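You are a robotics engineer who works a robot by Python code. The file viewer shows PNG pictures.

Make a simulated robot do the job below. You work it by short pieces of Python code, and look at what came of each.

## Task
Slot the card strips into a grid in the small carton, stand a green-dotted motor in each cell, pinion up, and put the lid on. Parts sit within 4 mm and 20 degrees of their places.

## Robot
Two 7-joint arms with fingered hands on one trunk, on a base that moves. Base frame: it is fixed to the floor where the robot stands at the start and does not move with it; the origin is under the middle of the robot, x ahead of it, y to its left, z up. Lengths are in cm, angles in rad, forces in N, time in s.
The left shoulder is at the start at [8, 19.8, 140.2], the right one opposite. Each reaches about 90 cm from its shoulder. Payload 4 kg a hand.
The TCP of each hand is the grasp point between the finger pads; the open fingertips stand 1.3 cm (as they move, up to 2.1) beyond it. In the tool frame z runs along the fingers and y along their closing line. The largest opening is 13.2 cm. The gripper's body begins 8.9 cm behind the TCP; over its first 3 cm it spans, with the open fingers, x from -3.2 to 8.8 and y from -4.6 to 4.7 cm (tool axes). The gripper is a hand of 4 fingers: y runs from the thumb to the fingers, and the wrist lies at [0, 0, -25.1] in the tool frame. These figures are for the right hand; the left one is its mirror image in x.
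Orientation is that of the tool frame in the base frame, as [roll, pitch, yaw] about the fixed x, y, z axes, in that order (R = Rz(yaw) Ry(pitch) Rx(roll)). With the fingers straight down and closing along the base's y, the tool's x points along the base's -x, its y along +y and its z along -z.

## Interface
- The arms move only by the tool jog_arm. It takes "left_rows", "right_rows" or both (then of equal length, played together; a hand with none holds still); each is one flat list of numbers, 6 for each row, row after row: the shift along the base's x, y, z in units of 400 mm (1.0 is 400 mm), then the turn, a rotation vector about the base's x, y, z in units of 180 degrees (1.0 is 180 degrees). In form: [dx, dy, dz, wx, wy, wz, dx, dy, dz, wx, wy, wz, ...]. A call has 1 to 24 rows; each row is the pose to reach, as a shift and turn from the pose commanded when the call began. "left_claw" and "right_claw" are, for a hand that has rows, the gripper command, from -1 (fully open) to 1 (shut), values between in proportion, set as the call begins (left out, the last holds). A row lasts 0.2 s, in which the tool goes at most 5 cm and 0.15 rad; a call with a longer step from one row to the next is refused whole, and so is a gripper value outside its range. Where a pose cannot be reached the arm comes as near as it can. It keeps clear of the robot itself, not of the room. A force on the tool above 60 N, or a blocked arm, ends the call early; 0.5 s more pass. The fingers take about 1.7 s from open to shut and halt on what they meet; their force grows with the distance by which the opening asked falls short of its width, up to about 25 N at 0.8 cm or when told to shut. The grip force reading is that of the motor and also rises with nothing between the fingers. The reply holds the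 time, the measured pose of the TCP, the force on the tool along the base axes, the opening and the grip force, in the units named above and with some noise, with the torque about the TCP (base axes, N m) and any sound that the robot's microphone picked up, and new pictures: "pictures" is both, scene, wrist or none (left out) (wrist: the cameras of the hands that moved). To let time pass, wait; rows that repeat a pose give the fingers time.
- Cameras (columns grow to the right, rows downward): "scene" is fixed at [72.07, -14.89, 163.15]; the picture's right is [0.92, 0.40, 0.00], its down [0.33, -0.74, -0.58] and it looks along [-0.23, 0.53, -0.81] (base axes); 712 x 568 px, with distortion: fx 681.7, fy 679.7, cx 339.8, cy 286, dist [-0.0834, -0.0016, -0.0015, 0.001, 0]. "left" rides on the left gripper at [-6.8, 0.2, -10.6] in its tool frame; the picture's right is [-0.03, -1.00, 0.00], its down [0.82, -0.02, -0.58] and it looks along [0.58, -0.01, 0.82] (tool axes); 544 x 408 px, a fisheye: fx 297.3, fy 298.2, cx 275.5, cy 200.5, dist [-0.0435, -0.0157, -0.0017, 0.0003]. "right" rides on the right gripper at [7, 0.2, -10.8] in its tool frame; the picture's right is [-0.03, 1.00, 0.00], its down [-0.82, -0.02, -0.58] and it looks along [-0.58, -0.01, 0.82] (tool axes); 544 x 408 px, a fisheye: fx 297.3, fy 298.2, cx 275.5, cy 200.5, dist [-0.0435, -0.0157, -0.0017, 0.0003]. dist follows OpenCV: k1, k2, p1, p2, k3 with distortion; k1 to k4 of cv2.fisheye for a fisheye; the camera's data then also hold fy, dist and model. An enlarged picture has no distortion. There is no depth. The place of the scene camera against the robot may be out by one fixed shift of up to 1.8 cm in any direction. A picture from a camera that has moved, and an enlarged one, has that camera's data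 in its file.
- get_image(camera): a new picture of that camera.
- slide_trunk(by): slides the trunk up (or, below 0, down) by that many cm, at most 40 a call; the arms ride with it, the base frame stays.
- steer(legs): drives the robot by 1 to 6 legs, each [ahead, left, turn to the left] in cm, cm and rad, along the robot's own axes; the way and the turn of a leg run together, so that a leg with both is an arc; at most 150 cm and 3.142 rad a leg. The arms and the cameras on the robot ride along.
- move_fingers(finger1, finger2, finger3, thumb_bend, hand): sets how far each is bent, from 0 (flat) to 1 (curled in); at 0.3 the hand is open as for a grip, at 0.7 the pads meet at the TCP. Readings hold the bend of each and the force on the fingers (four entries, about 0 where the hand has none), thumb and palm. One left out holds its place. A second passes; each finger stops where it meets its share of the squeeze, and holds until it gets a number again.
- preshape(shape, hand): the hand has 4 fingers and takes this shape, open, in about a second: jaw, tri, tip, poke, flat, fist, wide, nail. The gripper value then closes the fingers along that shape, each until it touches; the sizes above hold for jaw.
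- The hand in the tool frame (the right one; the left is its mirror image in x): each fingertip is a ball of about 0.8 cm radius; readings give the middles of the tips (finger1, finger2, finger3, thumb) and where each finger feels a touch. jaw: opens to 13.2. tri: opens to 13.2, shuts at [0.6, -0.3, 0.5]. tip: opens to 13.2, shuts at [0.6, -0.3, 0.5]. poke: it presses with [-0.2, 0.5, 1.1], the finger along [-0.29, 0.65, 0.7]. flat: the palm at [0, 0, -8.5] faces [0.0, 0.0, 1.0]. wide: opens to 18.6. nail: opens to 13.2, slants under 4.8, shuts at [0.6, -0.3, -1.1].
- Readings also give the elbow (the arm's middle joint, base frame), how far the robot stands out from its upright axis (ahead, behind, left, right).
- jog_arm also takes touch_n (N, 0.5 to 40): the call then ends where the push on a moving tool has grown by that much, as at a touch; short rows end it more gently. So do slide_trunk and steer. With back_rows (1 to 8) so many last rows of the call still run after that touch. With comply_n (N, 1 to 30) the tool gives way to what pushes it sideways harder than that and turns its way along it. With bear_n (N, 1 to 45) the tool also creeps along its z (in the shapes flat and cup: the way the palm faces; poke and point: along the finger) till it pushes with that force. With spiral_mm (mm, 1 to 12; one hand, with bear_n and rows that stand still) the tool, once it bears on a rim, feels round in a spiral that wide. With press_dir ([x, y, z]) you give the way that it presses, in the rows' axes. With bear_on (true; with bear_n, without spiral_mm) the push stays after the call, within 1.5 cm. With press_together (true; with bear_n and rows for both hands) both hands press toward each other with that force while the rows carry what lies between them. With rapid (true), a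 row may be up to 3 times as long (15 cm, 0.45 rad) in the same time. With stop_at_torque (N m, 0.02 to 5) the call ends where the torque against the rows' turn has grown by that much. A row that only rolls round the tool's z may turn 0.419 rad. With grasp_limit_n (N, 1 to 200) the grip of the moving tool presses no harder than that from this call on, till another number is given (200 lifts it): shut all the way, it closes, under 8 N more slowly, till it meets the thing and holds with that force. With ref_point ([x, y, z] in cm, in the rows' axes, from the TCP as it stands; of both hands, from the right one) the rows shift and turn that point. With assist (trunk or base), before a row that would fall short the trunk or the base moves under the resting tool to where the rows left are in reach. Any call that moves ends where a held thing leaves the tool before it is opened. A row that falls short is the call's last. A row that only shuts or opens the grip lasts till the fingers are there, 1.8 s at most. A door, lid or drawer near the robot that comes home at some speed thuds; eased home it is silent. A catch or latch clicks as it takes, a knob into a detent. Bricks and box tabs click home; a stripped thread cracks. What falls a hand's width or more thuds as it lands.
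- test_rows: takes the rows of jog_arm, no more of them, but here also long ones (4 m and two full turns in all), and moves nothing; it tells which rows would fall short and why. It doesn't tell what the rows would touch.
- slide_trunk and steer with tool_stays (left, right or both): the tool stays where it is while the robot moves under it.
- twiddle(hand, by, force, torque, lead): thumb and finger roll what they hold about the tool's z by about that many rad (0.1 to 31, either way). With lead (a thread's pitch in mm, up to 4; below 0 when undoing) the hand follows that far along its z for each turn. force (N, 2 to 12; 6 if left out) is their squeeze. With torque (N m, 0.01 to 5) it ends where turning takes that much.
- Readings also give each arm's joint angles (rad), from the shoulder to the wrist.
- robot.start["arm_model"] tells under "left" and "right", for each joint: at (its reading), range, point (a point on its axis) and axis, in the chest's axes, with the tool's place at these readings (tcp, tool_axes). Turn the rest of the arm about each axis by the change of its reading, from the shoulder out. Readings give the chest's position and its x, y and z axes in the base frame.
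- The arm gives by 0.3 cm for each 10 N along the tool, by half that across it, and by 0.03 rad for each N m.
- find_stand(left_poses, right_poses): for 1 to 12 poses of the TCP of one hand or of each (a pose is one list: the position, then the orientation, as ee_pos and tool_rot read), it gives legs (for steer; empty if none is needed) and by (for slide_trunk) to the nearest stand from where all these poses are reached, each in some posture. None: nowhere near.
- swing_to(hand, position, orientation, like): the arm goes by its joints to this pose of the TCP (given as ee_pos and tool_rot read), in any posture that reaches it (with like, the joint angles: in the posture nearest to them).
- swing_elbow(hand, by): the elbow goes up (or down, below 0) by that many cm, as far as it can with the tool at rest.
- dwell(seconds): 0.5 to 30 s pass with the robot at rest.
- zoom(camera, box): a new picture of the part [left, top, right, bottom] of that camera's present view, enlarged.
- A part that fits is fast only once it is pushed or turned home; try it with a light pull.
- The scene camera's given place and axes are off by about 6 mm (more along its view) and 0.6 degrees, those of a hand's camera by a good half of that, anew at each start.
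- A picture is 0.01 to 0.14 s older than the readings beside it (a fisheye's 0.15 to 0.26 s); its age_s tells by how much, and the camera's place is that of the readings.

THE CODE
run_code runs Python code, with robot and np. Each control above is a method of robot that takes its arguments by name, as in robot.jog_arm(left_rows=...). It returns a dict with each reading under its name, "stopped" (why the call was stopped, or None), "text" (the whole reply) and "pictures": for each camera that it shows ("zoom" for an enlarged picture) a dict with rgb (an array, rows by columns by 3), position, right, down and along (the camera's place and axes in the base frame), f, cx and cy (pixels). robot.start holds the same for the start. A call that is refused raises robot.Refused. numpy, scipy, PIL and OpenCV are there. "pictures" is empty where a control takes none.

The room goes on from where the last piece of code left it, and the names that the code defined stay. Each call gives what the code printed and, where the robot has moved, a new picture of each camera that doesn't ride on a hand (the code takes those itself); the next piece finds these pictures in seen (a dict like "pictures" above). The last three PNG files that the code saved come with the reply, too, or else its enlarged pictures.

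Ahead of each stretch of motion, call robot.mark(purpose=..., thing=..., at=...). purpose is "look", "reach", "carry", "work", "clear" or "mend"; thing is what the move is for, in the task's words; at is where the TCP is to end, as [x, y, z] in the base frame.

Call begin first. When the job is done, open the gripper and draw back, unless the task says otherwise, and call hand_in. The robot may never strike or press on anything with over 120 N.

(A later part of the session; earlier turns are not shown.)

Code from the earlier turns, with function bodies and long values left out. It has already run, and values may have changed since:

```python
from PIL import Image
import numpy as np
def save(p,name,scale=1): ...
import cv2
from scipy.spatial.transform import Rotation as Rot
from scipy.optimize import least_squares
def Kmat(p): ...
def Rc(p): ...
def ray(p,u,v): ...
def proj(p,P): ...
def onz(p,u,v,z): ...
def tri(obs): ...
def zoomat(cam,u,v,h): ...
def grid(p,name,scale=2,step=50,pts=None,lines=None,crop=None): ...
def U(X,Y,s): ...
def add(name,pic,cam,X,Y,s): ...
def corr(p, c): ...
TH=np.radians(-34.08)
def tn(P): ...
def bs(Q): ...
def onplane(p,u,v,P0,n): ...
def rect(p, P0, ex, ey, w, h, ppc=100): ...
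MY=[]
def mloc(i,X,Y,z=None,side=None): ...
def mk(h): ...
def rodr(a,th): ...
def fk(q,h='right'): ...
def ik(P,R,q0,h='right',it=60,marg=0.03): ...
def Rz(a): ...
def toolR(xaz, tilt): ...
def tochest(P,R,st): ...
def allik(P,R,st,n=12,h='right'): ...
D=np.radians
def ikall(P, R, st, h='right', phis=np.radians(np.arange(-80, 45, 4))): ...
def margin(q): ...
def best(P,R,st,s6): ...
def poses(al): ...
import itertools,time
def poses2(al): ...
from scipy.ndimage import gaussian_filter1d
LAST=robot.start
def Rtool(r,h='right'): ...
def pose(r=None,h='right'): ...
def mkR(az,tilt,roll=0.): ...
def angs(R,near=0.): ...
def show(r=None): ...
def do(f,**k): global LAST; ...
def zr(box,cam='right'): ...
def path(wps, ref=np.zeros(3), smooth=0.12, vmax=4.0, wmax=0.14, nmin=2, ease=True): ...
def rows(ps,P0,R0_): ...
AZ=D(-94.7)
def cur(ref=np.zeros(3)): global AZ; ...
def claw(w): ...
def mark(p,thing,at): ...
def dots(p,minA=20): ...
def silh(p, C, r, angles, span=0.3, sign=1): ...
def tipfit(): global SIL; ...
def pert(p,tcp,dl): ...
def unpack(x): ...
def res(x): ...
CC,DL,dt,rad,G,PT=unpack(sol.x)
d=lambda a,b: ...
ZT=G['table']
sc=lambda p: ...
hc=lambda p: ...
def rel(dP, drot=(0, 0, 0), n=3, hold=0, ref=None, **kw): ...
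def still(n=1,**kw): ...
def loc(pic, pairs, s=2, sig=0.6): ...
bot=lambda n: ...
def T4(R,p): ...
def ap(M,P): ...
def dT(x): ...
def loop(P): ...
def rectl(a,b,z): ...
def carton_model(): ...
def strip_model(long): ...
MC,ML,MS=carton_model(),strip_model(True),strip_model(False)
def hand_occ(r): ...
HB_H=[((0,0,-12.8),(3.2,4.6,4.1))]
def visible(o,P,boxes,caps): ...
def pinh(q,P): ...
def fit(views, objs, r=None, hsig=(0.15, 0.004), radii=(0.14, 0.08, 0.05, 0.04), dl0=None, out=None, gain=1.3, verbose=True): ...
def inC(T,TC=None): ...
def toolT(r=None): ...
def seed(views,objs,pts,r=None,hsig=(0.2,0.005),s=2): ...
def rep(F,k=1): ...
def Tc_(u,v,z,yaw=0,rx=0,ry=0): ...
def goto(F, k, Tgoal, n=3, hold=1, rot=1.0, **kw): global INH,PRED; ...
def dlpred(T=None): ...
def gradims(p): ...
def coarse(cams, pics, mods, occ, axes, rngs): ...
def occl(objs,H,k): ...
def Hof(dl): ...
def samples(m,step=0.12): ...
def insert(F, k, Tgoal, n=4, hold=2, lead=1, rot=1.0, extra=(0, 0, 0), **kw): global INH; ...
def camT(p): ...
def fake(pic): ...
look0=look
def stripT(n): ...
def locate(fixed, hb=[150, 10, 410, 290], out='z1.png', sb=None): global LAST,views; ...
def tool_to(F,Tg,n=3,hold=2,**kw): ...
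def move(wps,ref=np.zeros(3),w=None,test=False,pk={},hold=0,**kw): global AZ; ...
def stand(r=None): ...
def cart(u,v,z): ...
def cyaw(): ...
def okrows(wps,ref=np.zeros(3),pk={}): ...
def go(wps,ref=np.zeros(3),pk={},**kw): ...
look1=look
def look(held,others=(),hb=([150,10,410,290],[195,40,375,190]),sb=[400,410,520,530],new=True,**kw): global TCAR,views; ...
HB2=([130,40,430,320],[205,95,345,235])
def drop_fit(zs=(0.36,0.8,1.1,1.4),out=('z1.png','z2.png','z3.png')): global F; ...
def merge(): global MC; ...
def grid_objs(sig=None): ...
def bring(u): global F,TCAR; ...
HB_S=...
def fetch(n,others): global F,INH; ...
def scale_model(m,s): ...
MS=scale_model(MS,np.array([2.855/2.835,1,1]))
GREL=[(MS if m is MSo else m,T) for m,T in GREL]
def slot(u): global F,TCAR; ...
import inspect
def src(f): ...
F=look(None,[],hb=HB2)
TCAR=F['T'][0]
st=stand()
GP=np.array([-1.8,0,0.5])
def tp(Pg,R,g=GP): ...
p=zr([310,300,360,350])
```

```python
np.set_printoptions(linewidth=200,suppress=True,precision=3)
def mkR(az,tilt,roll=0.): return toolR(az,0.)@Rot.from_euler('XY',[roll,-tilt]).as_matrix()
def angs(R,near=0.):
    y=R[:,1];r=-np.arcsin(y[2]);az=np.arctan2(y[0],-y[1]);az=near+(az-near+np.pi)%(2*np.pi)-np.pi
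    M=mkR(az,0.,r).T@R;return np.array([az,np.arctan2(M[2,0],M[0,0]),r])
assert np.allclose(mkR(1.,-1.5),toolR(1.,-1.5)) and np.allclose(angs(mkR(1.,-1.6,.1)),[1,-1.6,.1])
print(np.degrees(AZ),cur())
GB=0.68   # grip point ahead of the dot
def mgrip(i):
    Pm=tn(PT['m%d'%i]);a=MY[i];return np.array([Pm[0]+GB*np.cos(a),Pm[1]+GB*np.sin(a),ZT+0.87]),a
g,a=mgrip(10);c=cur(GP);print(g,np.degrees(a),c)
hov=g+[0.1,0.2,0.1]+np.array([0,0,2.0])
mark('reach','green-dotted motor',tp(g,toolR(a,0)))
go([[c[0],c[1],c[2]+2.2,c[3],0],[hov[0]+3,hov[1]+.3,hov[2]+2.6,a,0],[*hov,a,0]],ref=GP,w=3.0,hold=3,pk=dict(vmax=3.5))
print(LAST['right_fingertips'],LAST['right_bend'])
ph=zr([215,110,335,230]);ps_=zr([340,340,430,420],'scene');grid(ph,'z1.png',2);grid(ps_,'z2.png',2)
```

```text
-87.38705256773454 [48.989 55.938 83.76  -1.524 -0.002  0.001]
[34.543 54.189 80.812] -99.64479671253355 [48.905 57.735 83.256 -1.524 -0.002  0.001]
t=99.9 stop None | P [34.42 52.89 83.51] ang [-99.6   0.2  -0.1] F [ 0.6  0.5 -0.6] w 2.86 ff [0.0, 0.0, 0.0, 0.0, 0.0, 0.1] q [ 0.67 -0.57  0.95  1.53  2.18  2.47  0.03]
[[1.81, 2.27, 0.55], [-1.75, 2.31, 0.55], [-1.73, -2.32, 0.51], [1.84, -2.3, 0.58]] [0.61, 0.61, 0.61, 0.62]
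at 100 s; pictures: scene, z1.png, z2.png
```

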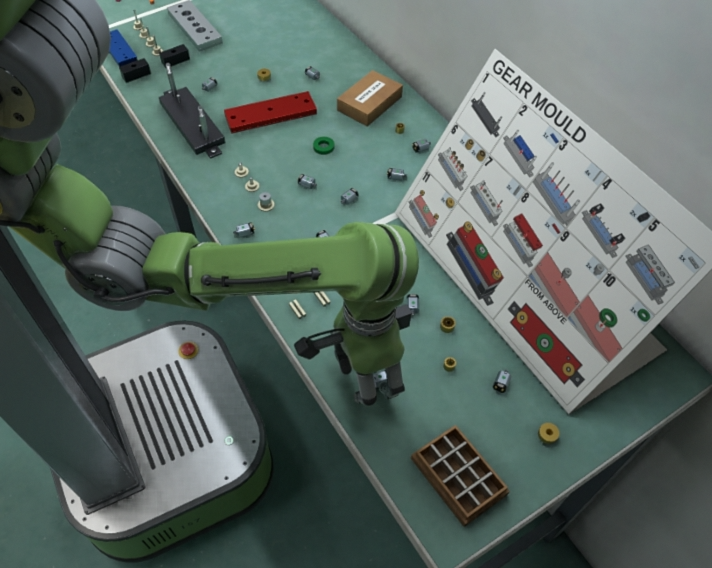

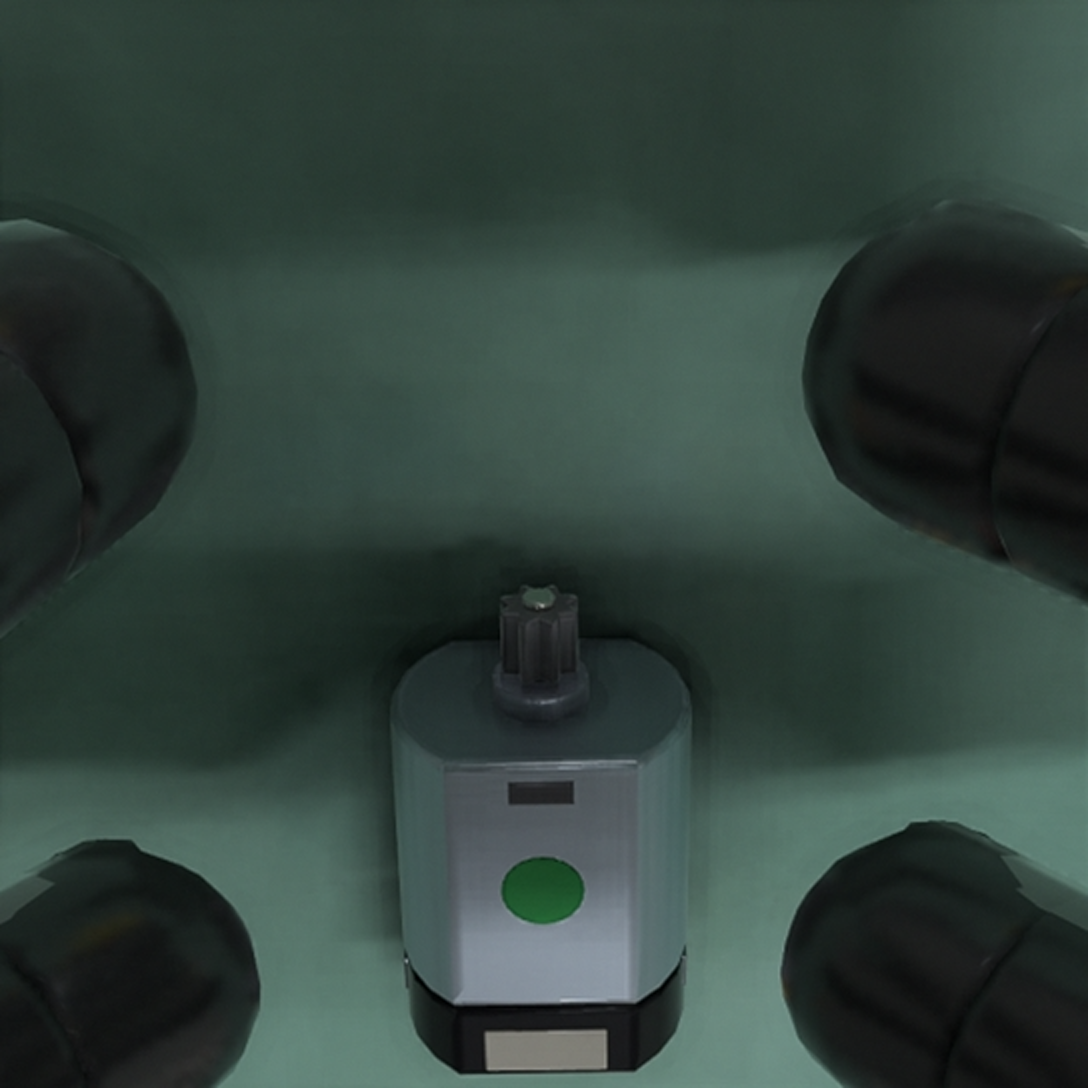

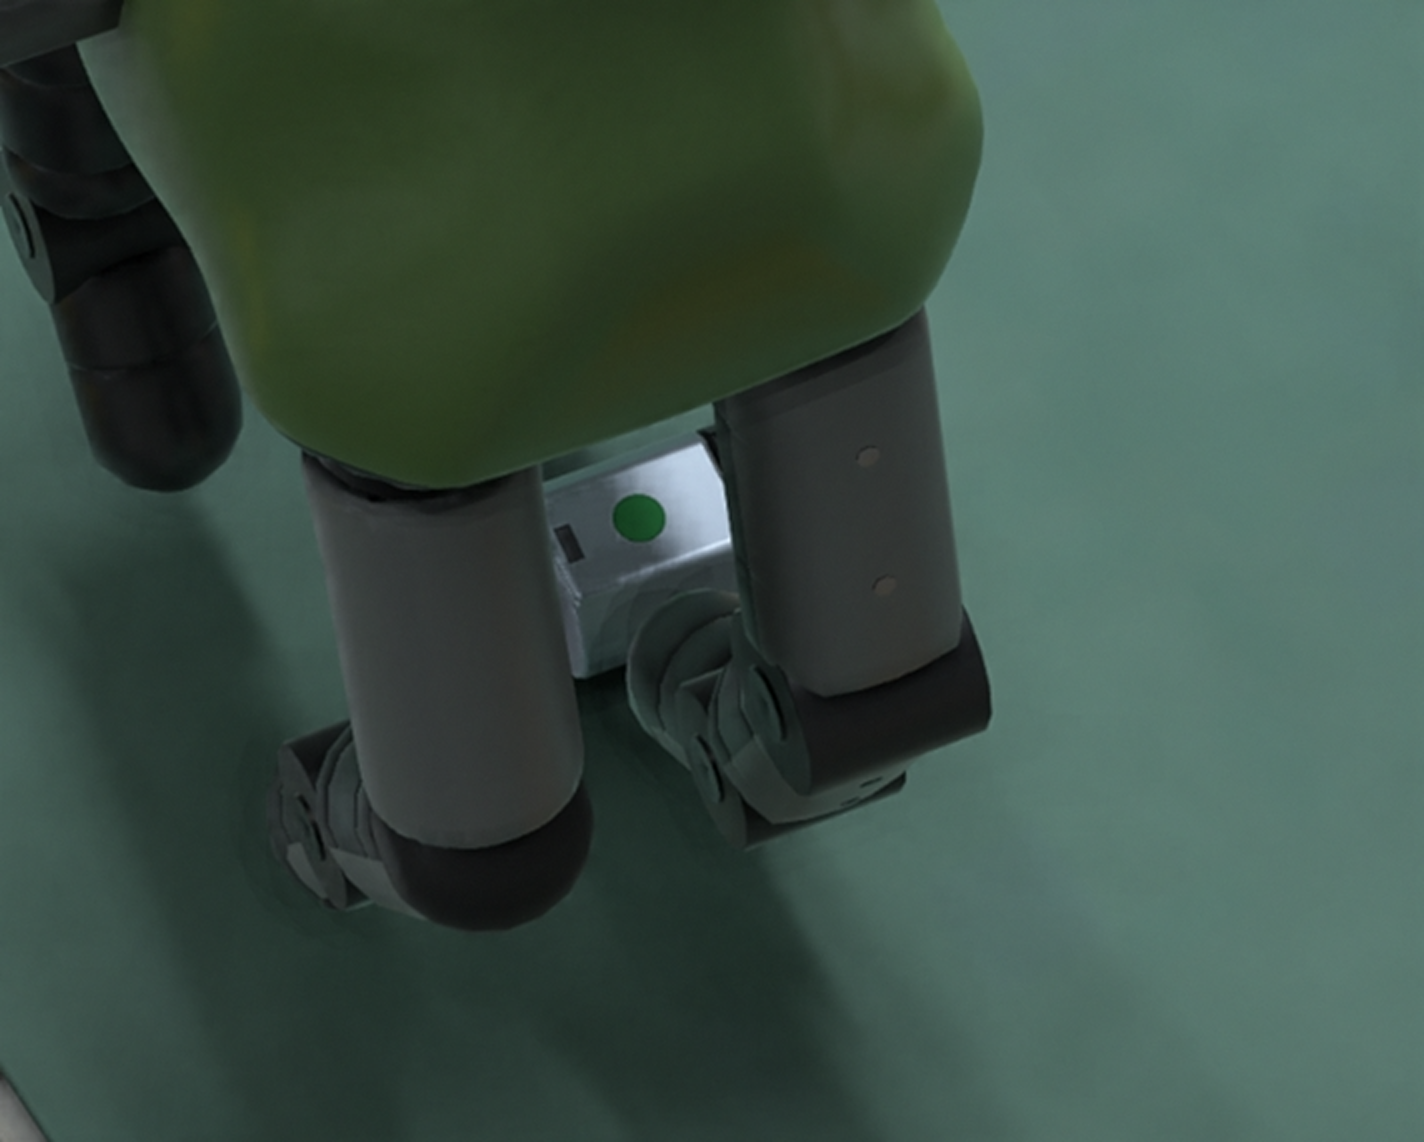

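```python
ph2=zr([230,165,320,255]);grid(ph2,'z1.png',2)
q=hc(ph)
def bp(X,Y,z): 
    o,d=ray(q,*U(X,Y,2));return o+d*(ZT+z-o[2])/d[2]
d0=bp(543,890,1.5);a=MY[10]+TH;Rm=Rz(a)
for nm,X,Y,z in [('dotL',502,890,1.5),('dotR',584,890,1.5),('fl',443,766,1.5),('fr',638,763,1.5),('bl',452,1003,1.5),('br',637,1003,1.5),('cl',458,1072,1.47),('cr',634,1070,1.47),('l1',485,1030,1.47),('l2',607,1070,1.47),('v1',508,783,1.5),('v2',574,804,1.5),('bot',540,639,0),('sl',392,720,0.8),('sr',691,715,0.8),('tip',539,598,0.75),('pl',500,610,.75),('pr',578,610,.75),('bossl',493,690,.75),('bossr',588,688,.75)]:
    print(nm,(bp(X,Y,z)-d0)@Rm)
print(tn(d0),tn(PT['m10']))
SM={}
for i in (11,7,6,5,4,3,2):
    u,v=proj(sc(seen['scene']),PT['m%d'%i])[0];SM[i]=zr([u-30,v-24,u+30,v+24],'scene')
Image.fromarray(np.vstack([np.hstack([SM[i]['rgb'] for i in (11,6)]),np.hstack([SM[i]['rgb'] for i in (5,4)])])).save('z2.png')
```

```text
dotL [0.006 0.25  0.   ]
dotR [-0.006 -0.251  0.   ]
fl [0.927 0.568 0.   ]
fr [ 0.92  -0.583  0.   ]
bl [-0.874  0.596  0.   ]
br [-0.904 -0.572  0.   ]
cl [-1.473  0.584 -0.03 ]
cr [-1.484 -0.552 -0.03 ]
l1 [-1.125  0.397 -0.03 ]
l2 [-1.48  -0.377 -0.03 ]
v1 [0.796 0.188 0.   ]
v2 [ 0.635 -0.2    0.   ]
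bot [ 0.883 -0.004 -1.5  ]
sl [ 0.806  0.91  -0.7  ]
sr [ 0.798 -0.931 -0.7  ]
tip [ 1.62  -0.016 -0.75 ]
pl [ 1.543  0.22  -0.75 ]
pr [ 1.532 -0.248 -0.75 ]
bossl [ 0.977  0.282 -0.75 ]
bossr [ 0.978 -0.3   -0.75 ]
[34.773 54.762 81.442] [34.657 54.859 81.426]
at 100 s; pictures: z1.png, z2.png
```

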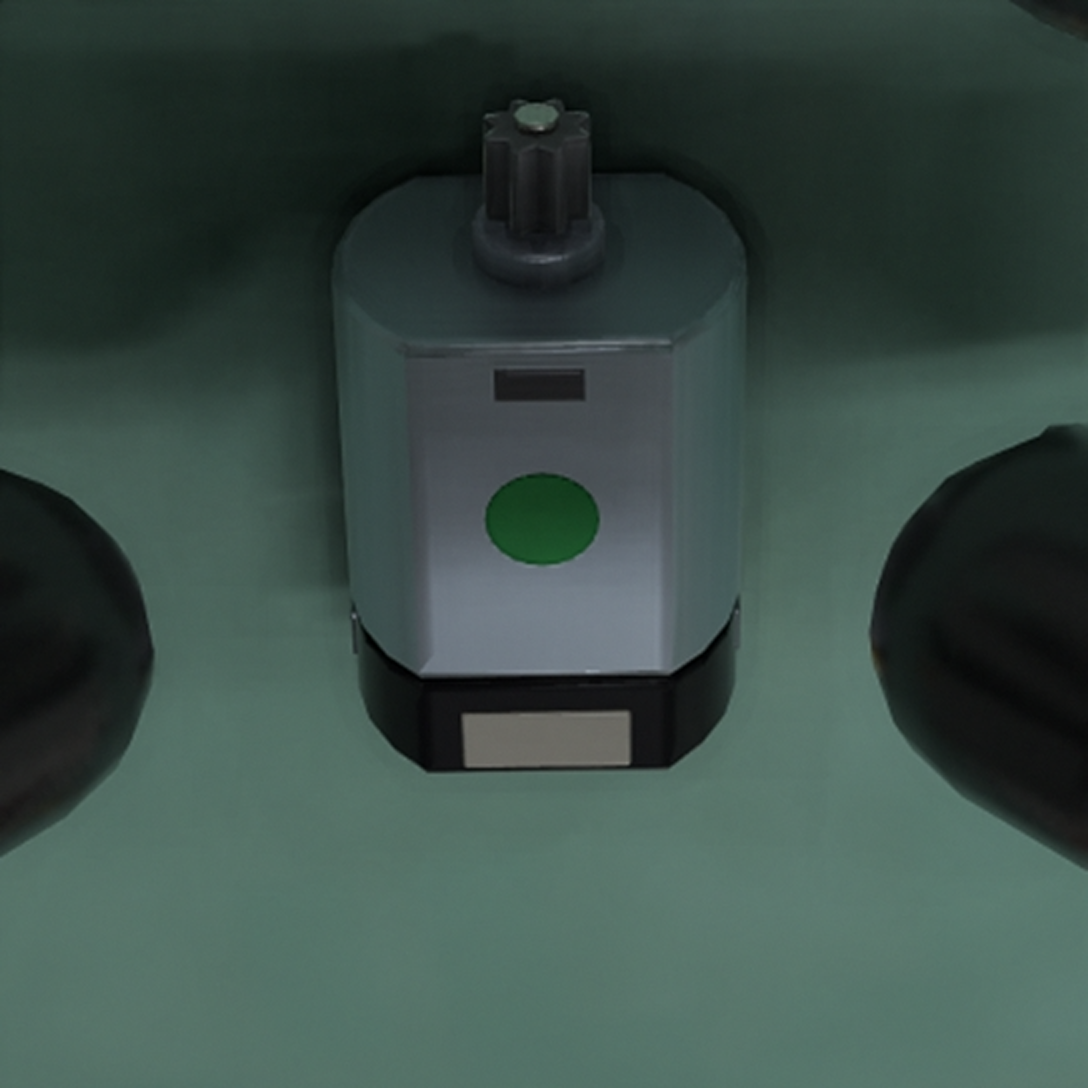

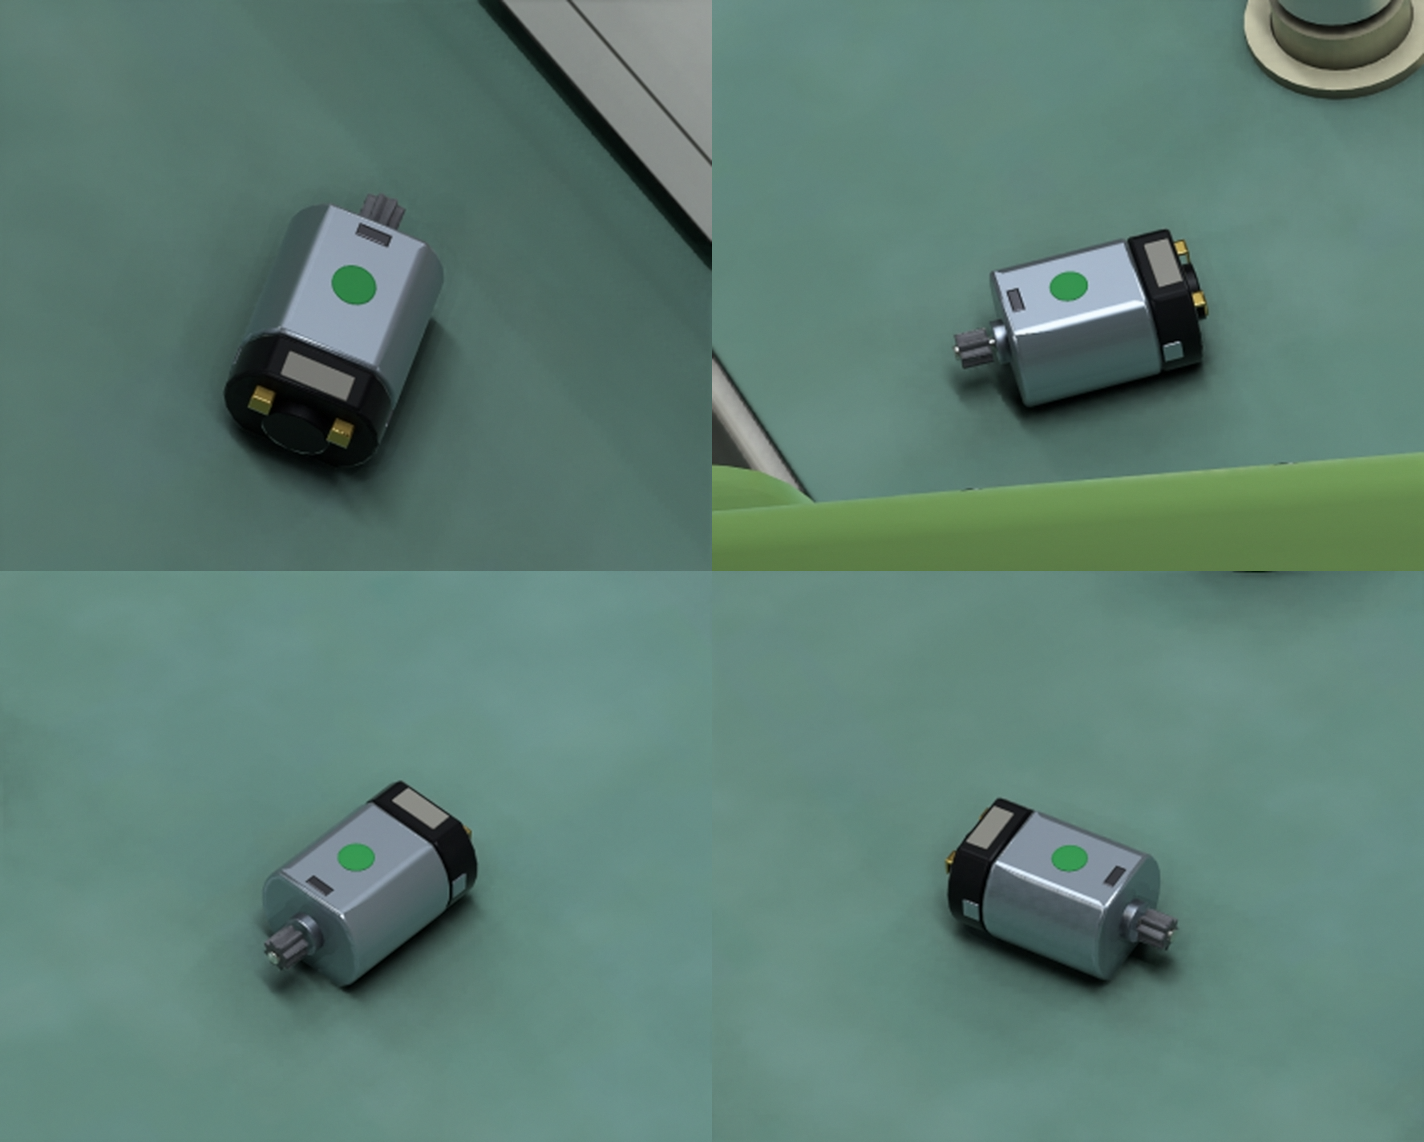

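```python
MSH=dict(R=0.94,H=0.73,XF=0.92,XB=-0.89,XC=-1.49,RC=0.91,HC=0.70,rd=0.25,ed=0.015,v0=0.635,v1=0.80,vw=0.195,l0=-1.48,l1=-1.125,lw=0.387,HLb=0.72,rp=0.235,XT=1.63,rs=0.1)
def motor_samples(s,c):
    # c: camera in the motor's frame; gives points, tangents, visibility, weights (always the same number)
    P=[];Tn=[];V=[];W=[];ex,ey,ez_=np.eye(3)
    def add(p,t,ns,w,ok=True):
        p=np.array(p,float);t=np.broadcast_to(np.array(t,float),p.shape);d=c-p;d/=np.linalg.norm(d,axis=1)[:,None];v=np.zeros(len(p),bool)
        for n_ in ns: v|=np.sum(d*n_,1)>0.06
        if not ns: v[:]=True
        P.append(p);Tn.append(t);V.append(v&ok);W.append(np.full(len(p),w))
    def seg(a,b,n,ns,w,ok=True):
        a,b=np.array(a,float),np.array(b,float);f=((np.arange(n)+.5)/n*.86+.07)[:,None];add(a+(b-a)*f,(b-a)/np.linalg.norm(b-a),ns,w,ok)
    def rect_(x0,x1,hw,z,n1,n2,w):
        for x in(x0,x1): seg((x,-hw,z),(x,hw,z),n1,[ez_],w)
        for y in(-hw,hw): seg((x0,y,z),(x1,y,z),n2,[ez_],w)
    R,H=s['R'],s['H'];th=np.arange(24)*np.pi/12
    add(np.c_[s['rd']*np.cos(th),s['rd']*np.sin(th),np.full(24,H+s['ed'])],np.c_[-np.sin(th),np.cos(th),0*th],[ez_],1.)
    rect_(s['v0'],s['v1'],s['vw'],H+0.01,6,3,.8);rect_(s['l0'],s['l1'],s['lw'],s['HLb'],10,5,1.)
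    def outline(x,R,H,nx,w,side_only=False):
        yf=np.sqrt(R*R-H*H);ph_=np.arcsin(H/R)*np.linspace(-.9,.9,14);nn_=[] if side_only else [nx]
        for sg in(1,-1):
            seg((x,-yf,sg*H),(x,yf,sg*H),12,nn_+[sg*ez_],w)
            n_=np.c_[0*ph_,sg*np.cos(ph_),np.sin(ph_)];add(n_*R+[x,0,0],np.c_[0*ph_,-sg*np.sin(ph_),np.cos(ph_)],nn_+[n_],w)
    outline(s['XF'],R,H,ex,.5);outline(s['XB'],R,H,-ex,.8,True);outline(s['XC'],s['RC'],s['HC'],-ex,.7)
    rho=np.hypot(c[1],c[2]);a0=np.arctan2(c[2],c[1])
    for (x0,x1,R_,H_,n,w) in[(s['XB']+.1,s['XF'],R,H,16,.8),(s['XC'],s['XB']-.3,s['RC'],s['HC'],3,.7),(s['XT']-.45,s['XT']-.08,s['rp'],9,4,.4)]:
        for sg in(1,-1):
            a=a0+sg*np.arccos(R_/rho);y,z=R_*np.cos(a),R_*np.sin(a)
            if abs(z)>H_: z=np.sign(z)*H_;y=np.sign(y)*np.sqrt(R_**2-H_**2)
            seg((x0,y,z),(x1,y,z),n,[],w,ok=(H_<5 or c[0]>0))
    th=np.arange(10)*np.pi/5;add(np.c_[np.full(10,s['XT']),s['rs']*np.cos(th),s['rs']*np.sin(th)],np.c_[0*th,-np.sin(th),np.cos(th)],[ex],.6)
    P=np.vstack(P);V=np.concatenate(V)
    front=abs(P[:,0]-s['XF'])<1e-6
    if c[0]>s['XF']: V[front]&=visible(c,P[front],[],[(np.array([s['XF']+.1,0,0]),np.array([s['XT']-.1,0,0]),.33)])
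    back=abs(P[:,0]-s['XC'])<1e-6
    if c[0]<s['XC']: V[back]&=visible(c,P[back],[],[(np.array([s['XC']-.1,-.5,.3]),np.array([s['XC']-.1,.5,.3]),.25),(np.array([s['XC']-.05,0,0]),)*2+(.45,)])
    return P,np.vstack(Tn),V,np.concatenate(W)
MM=dict(E=[],B=[((-0.28,0,0),(1.17,0.6,0.66)),((-0.28,0,0),(1.17,0.84,0.3))],motor=True)
def fit2(views,objs,r=None,hsig=(0.15,0.004),radii=(0.1,0.06,0.04),dl0=None,out=None,gain=1.4,verbose=True,ssig=None):
    # as fit, with the motor's view-dependent outline; a view may list the objects it is used for
    r=r or LAST;Tc=np.array(r['right_ee_pos'],float);HM,caps0=hand_occ(r);sk=list(ssig) if ssig else []
    for o in objs:
        o['sig']=np.array(o.get('sig',np.zeros(6)),float)
        if not o['m'].get('motor'): o['S']=samples(o['m']) if o['m']['E'] else (np.zeros((0,3)),)*2
    hs_=np.array(hsig,float) if len(hsig)==6 else np.r_[[hsig[0]]*3,[hsig[1]]*3]
    sig=np.concatenate([hs_]+[o['sig'] for o in objs]+[np.array([ssig[k] for k in sk])]);fr=sig>0;x=np.zeros(len(sig));n0=6+6*len(objs)
    if dl0 is not None: x[:6]=dl0
    base=[hc(v[0]) if v[1]=='h' else sc(v[0]) for v in views]
    ims=[cv2.GaussianBlur(np.log(v[0]['rgb'].astype(np.float32)+25),(0,0),0.7) for v in views]
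    def state(x):
        H=T4(np.eye(3),Tc)@dT(x[:6])@T4(np.eye(3),-Tc);cams=[]
        for q,v in zip(base,views):
            q=dict(q);R=np.array([q['right'],q['down'],q['along']]).T
            if v[1]=='h': q['position']=ap(H,q['position']);R=H[:3,:3]@R
            q['_R']=R;cams.append(q)
        s=dict(MSH)
        for k,d in zip(sk,x[n0:]): s[k]+=d
        return H,cams,[(H if o.get('held') else np.eye(4))@o['T']@dT(x[6+6*i:12+6*i]) for i,o in enumerate(objs)],s
    for rad_ in radii:
        H,cams,Ts,s=state(x);meas=[];caps=[(ap(H,a),ap(H,b),rr) for a,b,rr in caps0]
        for vi,(q,v) in enumerate(zip(cams,views)):
            p,k=v[:2];hb_=[(H@HM,np.array(c),h) for c,h in (HB_H if k=='h' else HB_S)]
            for oi,(o,T) in enumerate(zip(objs,Ts)):
                if (len(v)>2 and oi not in v[2]) or o.get('mask'): continue
                mo=o['m'].get('motor');cl=ap(np.linalg.inv(T),q['position'])
                if mo: Pl,Tl,V,W=motor_samples(s,cl)
                else: Pl,Tl=o['S'];V=True;W=np.ones(len(Pl))
                if not len(Pl): continue
                bx=hb_+[(T2,np.array(c),np.array(h)+(0.12 if o2['m'].get('motor') else 0)) for j,(o2,T2) in enumerate(zip(objs,Ts)) if not(mo and j==oi) for c,h in o2['m']['B']]
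                cp=(caps if k=='s' else caps[:-1])+[(ap(T2,[1,0,0]),ap(T2,[1.5,0,0]),.33) for j,(o2,T2) in enumerate(zip(objs,Ts)) if j!=oi and o2['m'].get('motor')]
                P=ap(T,Pl);uv=pinh(q,P);tg=pinh(q,ap(T,Pl+0.01*Tl))-uv;tl=np.linalg.norm(tg,axis=1);tg/=tl[:,None];nr=np.c_[-tg[:,1],tg[:,0]]
                ppc=q['f']/((P-q['position'])@q['_R'][:,2]);Hh,Ww=p['rgb'].shape[:2]
                ok=V&visible(q['position'],P,bx,cp)&(uv[:,0]>6)&(uv[:,1]>6)&(uv[:,0]<Ww-7)&(uv[:,1]<Hh-7)&(tl>0.003*ppc)&(ppc>0);idx=np.where(ok)[0]
                if not len(idx): continue
                Rp=np.maximum(rad_*ppc[idx],2.0);ss=np.linspace(-1,1,41)[None]*Rp[:,None];prof=0
                for tau in(-1.5,0,1.5):
                    pos=(uv[idx,None]+tau*tg[idx,None]+ss[...,None]*nr[idx,None]).astype(np.float32);dn=0.6*nr[idx,None].astype(np.float32)
                    prof=prof+(cv2.remap(ims[vi],*np.moveaxis(pos+dn,2,0),cv2.INTER_CUBIC)-cv2.remap(ims[vi],*np.moveaxis(pos-dn,2,0),cv2.INTER_CUBIC))/3
                g=gaussian_filter1d(np.linalg.norm(prof,axis=2),1.0,axis=1);pk=np.zeros_like(g,bool);pk[:,1:-1]=(g[:,1:-1]>g[:,:-2])&(g[:,1:-1]>=g[:,2:])
                sco=np.where(pk&(g>0.05),np.sqrt(g)*np.exp(-np.linspace(-1,1,41)**2/0.8),0);j=sco.argmax(1);good=sco.max(1)>0;ii=np.arange(len(idx))
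                j=np.clip(j,1,39);y0,y1,y2=g[ii,j-1],g[ii,j],g[ii,j+1];off=ss[ii,j]+np.clip((y0-y2)/(2*(y0-2*y1+y2)-1e-9),-.5,.5)*Rp/20
                if good.any(): meas.append(dict(vi=vi,oi=oi,idx=idx[good],m=(uv[idx]+off[:,None]*nr[idx])[good],n=nr[idx][good],w=np.minimum(1,y1[good]/0.15)*W[idx[good]],Pl=Pl[idx[good]],cl=cl if mo else None))
        def errs(xx):
            H,cams,Ts,s=state(xx);o_=[]
            for m in meas:
                Pl=motor_samples(s,m['cl'])[0][m['idx']] if (sk and m['cl'] is not None) else m['Pl']
                uv=pinh(cams[m['vi']],ap(Ts[m['oi']],Pl));o_.append((uv,np.sum((uv-m['m'])*m['n'],1)))
            return o_
        def f(z):
            xx=x.copy();xx[fr]=z;sc_=max(1.,rad_/0.04)
            return np.concatenate([0.6*m['w']*np.sign(e)*sc_*np.sqrt(np.log1p((e/0.5/sc_)**2)) for m,(uv,e) in zip(meas,errs(xx))]+[z/sig[fr]])
        so=least_squares(f,x[fr],x_scale=sig[fr],max_nfev=25);x[fr]=so.x
    H,cams,Ts,s=state(x);sd=np.zeros(len(x));sd[fr]=np.sqrt(np.diag(np.linalg.inv(so.jac.T@so.jac)));E=errs(x)
    if verbose: print('  fit (view,obj,n,median px):',[(m['vi'],m['oi'],len(e),round(float(np.median(abs(e))),2)) for m,(uv,e) in zip(meas,E)])
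    tiles=[]
    for vi,v in enumerate(views):
        if not out or vi not in out: continue
        im=cv2.resize((255*(v[0]['rgb']/255.)**(1/gain)).astype(np.uint8),None,fx=1.4,fy=1.4,interpolation=cv2.INTER_CUBIC)
        for m,(uv,e) in zip(meas,E):
            if m['vi']==vi:
                for (u,w),ee in zip(uv,e): cv2.circle(im,(int((u*1.4+.2)*16),int((w*1.4+.2)*16)),17,(255,255,0) if abs(ee)<1 else (255,0,0),-1,cv2.LINE_AA,4)
        Image.fromarray(im).save('z%d.png'%(out.index(vi)+1))
    return dict(dl=x[:6],H=H,tool=H@HM,T=Ts,sd=sd,cams=cams,s=s,n=[(m['vi'],m['oi'],len(e),float(np.median(abs(e)))) for m,(uv,e) in zip(meas,E)])
def lying(i,P=None,a=None):
    P=PT['m%d'%i] if P is None else P;return T4(Rz((MY[i] if a is None else a)+TH),[P[0],P[1],ZT+MSH['H']])
def seed_scene(i,pic):
    d=[x for x in dots(pic,200)];q=sc(pic);c=min(d,key=lambda x:np.linalg.norm(x[0]-[356,284]))[0];o,dd=ray(q,*c);return o+dd*(ZT+2*MSH['H']+MSH['ed']-o[2])/dd[2]
ids=[11,6,5,4,3,2]
objs=[dict(m=MM,T=lying(10,d0),sig=[.2,.2,0,0,0,.05])]+[dict(m=MM,T=lying(i,seed_scene(i,SM[i])),sig=[.1,.1,0,0,0,.05]) for i in ids]
vw=[(ph2,'h',[0]),(ph,'h',[0])]+[(SM[i],'s',[k+1]) for k,i in enumerate(ids)]
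keep=LAST;LAST=fake(ph2)
t0=time.time()
F=fit2(vw,objs,hsig=(.001,.001,.2,.004,.004,.001),ssig={k:(0.04 if k not in('ed',) else 0.01) for k in MSH},radii=(0.08,0.05,0.03,0.03),out=[0,2,3])
LAST=keep
print(time.time()-t0,{k:round(float(v),3) for k,v in F['s'].items()},F['sd'][-len(MSH):],F['dl'],F['sd'][:6])
for k,i in enumerate([10]+ids): print(i,tn(F['T'][k][:3,3]),np.degrees(np.arctan2(F['T'][k][1,0],F['T'][k][0,0])-TH).round(2),tn(PT['m%d'%i]),np.degrees(MY[i]).round(1))
```

```text
fit (view,obj,n,median px): [(0, 0, 207, 0.35), (1, 0, 213, 0.31), (2, 1, 186, 0.28), (3, 2, 187, 0.2), (4, 3, 174, 0.22), (5, 4, 209, 0.21), (6, 5, 176, 0.28), (7, 6, 186, 0.31)]
109.52220821380615 {'R': 0.94, 'H': 0.737, 'XF': 0.905, 'XB': -0.931, 'XC': -1.479, 'RC': 0.923, 'HC': 0.739, 'rd': 0.256, 'ed': 0.019, 'v0': 0.648, 'v1': 0.813, 'vw': 0.197, 'l0': -1.475, 'l1': -1.13, 'lw': 0.4, 'HLb': 0.745, 'rp': 0.243, 'XT': 1.646, 'rs': 0.099} [0.001 0.003 0.004 0.003 0.003 0.002 0.005 0.001 0.003 0.003 0.003 0.002 0.002 0.002 0.002 0.003 0.006 0.006 0.006] [-0.    -0.     0.148  0.003 -0.001  0.   ] [0.001 0.001 0.024 0.002 0.002 0.001]
10 [34.799 54.895 80.672] -100.09 [34.657 54.859 81.426] -99.6
11 [43.761 69.001 80.672] 121.67 [43.76  69.01  81.424] 121.7
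6 [ 1.171 51.295 80.672] -102.97 [ 1.172 51.298 81.424] -103.3
5 [ 4.008 69.239 80.672] -75.97 [ 4.005 69.249 81.424] -76.1
4 [-2.521 65.363 80.672] 29.85 [-2.543 65.362 81.423] 30.5
3 [ 3.945 79.101 80.672] 46.51 [ 3.941 79.101 81.425] 47.2
2 [ 0.386 86.927 80.672] 81.36 [ 0.38  86.932 81.425] 82.1
at 100 s; pictures: z1.png, z2.png, z3.png
```

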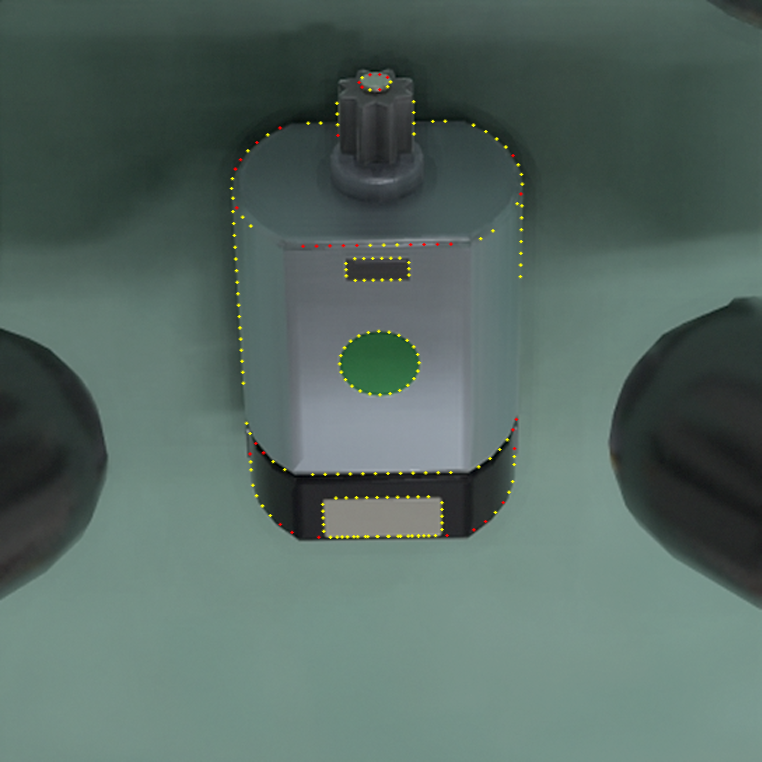

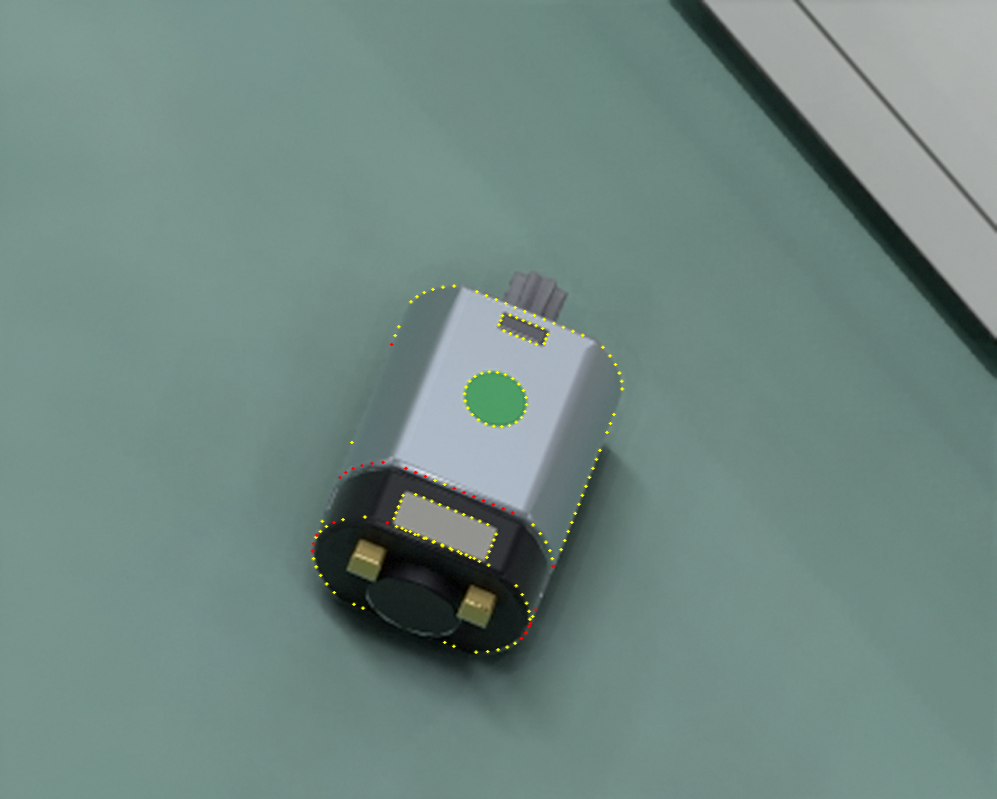

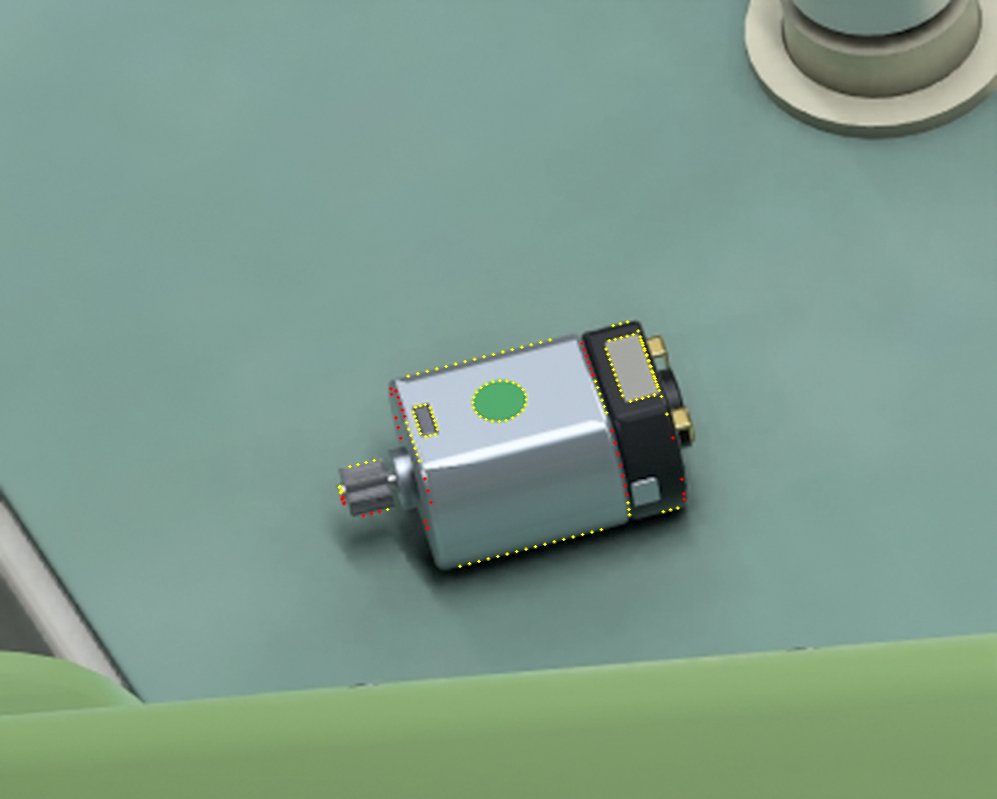

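```python
MSH.update({k:float(v) for k,v in F['s'].items()})
MTT={i:F['T'][k+1] for k,i in enumerate(ids)}
full=robot.get_image(camera='right')['pictures']['right'];grid(full,'z1.png',2)
q=hc(full)
for i in range(12): print(i,proj(q,PT['m%d'%i])[0].round())
print(proj(q,TCAR[:3,3]))
print(tn(fake(ph2)['right_ee_pos']),pose()[0])
```

```text
0 [626. 178.]
1 [597. 258.]
2 [519. 328.]
3 [525. 309.]
4 [585. 225.]
5 [554. 261.]
6 [601. 123.]
7 [553. 219.]
8 [395. 301.]
9 [391. 235.]
10 [277. 209.]
11 [210. 343.]
[[ 75.127 237.462]]
[34.527 52.644 83.212] [34.415 52.888 83.51 ]
at 100 s; pictures: z1.png
```

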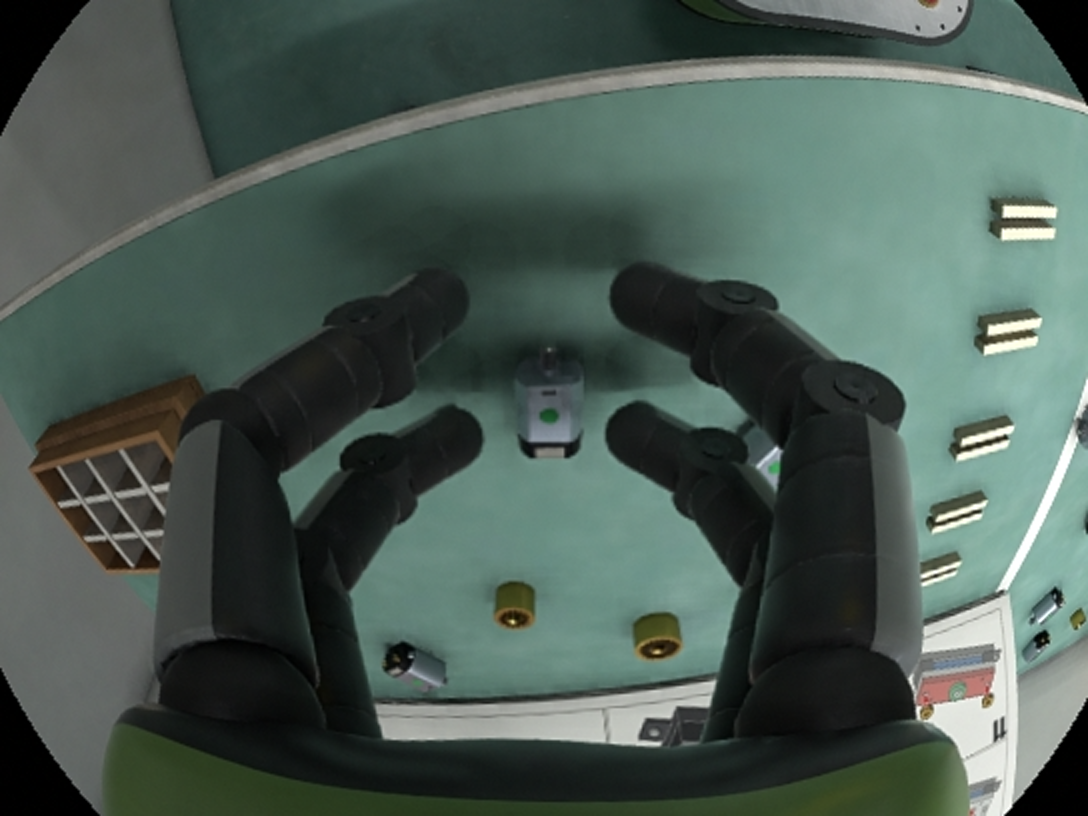

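```python
pc=zr([410,420,512,530],'scene');pc2=zr([410,420,512,530],'scene');hcar=zr([10,180,120,290]);h11=zr([185,310,230,355])
keep=LAST;LAST=fake(ph2)
objs=[dict(m=MM,T=lying(10),sig=[.1,.1,0,0,0,.05]),dict(m=MM,T=MTT[11]),dict(m=MC,T=TCAR,sig=[.05,.05,0,0,0,.005])]
F=fit2([(ph2,'h',[0]),(ps_,'s',[0]),(h11,'h',[1]),(hcar,'h',[2]),(pc,'s',[2])],objs,dl0=np.r_[bs([-.14,-.04,.15]),0,0,0],radii=(0.12,0.08,0.05,0.04),out=[2,3,4])
LAST=keep
print(tn(F['dl'][:3]),np.degrees(F['dl'][3:]),F['sd'][:6],'true-reading',tn(F['tool'][:3,3])-pose()[0],inC(F['T'][2]))
print('motor in tool',*inC(F['T'][0],F['tool']))
Fw=F
for m,T in GREL: print(*inC(T,np.eye(4)))
```

```text
fit (view,obj,n,median px): [(0, 0, 206, 0.3), (1, 0, 9, 0.51), (2, 1, 90, 0.73), (3, 2, 970, 0.32), (4, 2, 1690, 0.75)]
[-0.118 -0.024  0.152] [ 0.193  0.003 -0.043] [0.005 0.008 0.008 0.    0.    0.   ] true-reading [-0.006 -0.267 -0.147] (array([-0.022, -0.009,  0.   ]), array([0.  , 0.  , 0.05]))
motor in tool [-2.252  0.103  2.695] [-179.78    0.24    0.44]
[-0.02  1.09  0.36] [ 0.   0.  -0.4]
[ 0.015 -1.     0.36 ] [0. 0. 0.]
[0.   0.04 0.36] [ 0.   0.  90.3]
[2.405 0.01  0.36 ] [ 0.   0.  90.3]
[-2.44  0.03  0.36] [ 0.  0. 90.]
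at 100 s; pictures: z1.png, z2.png, z3.png
```

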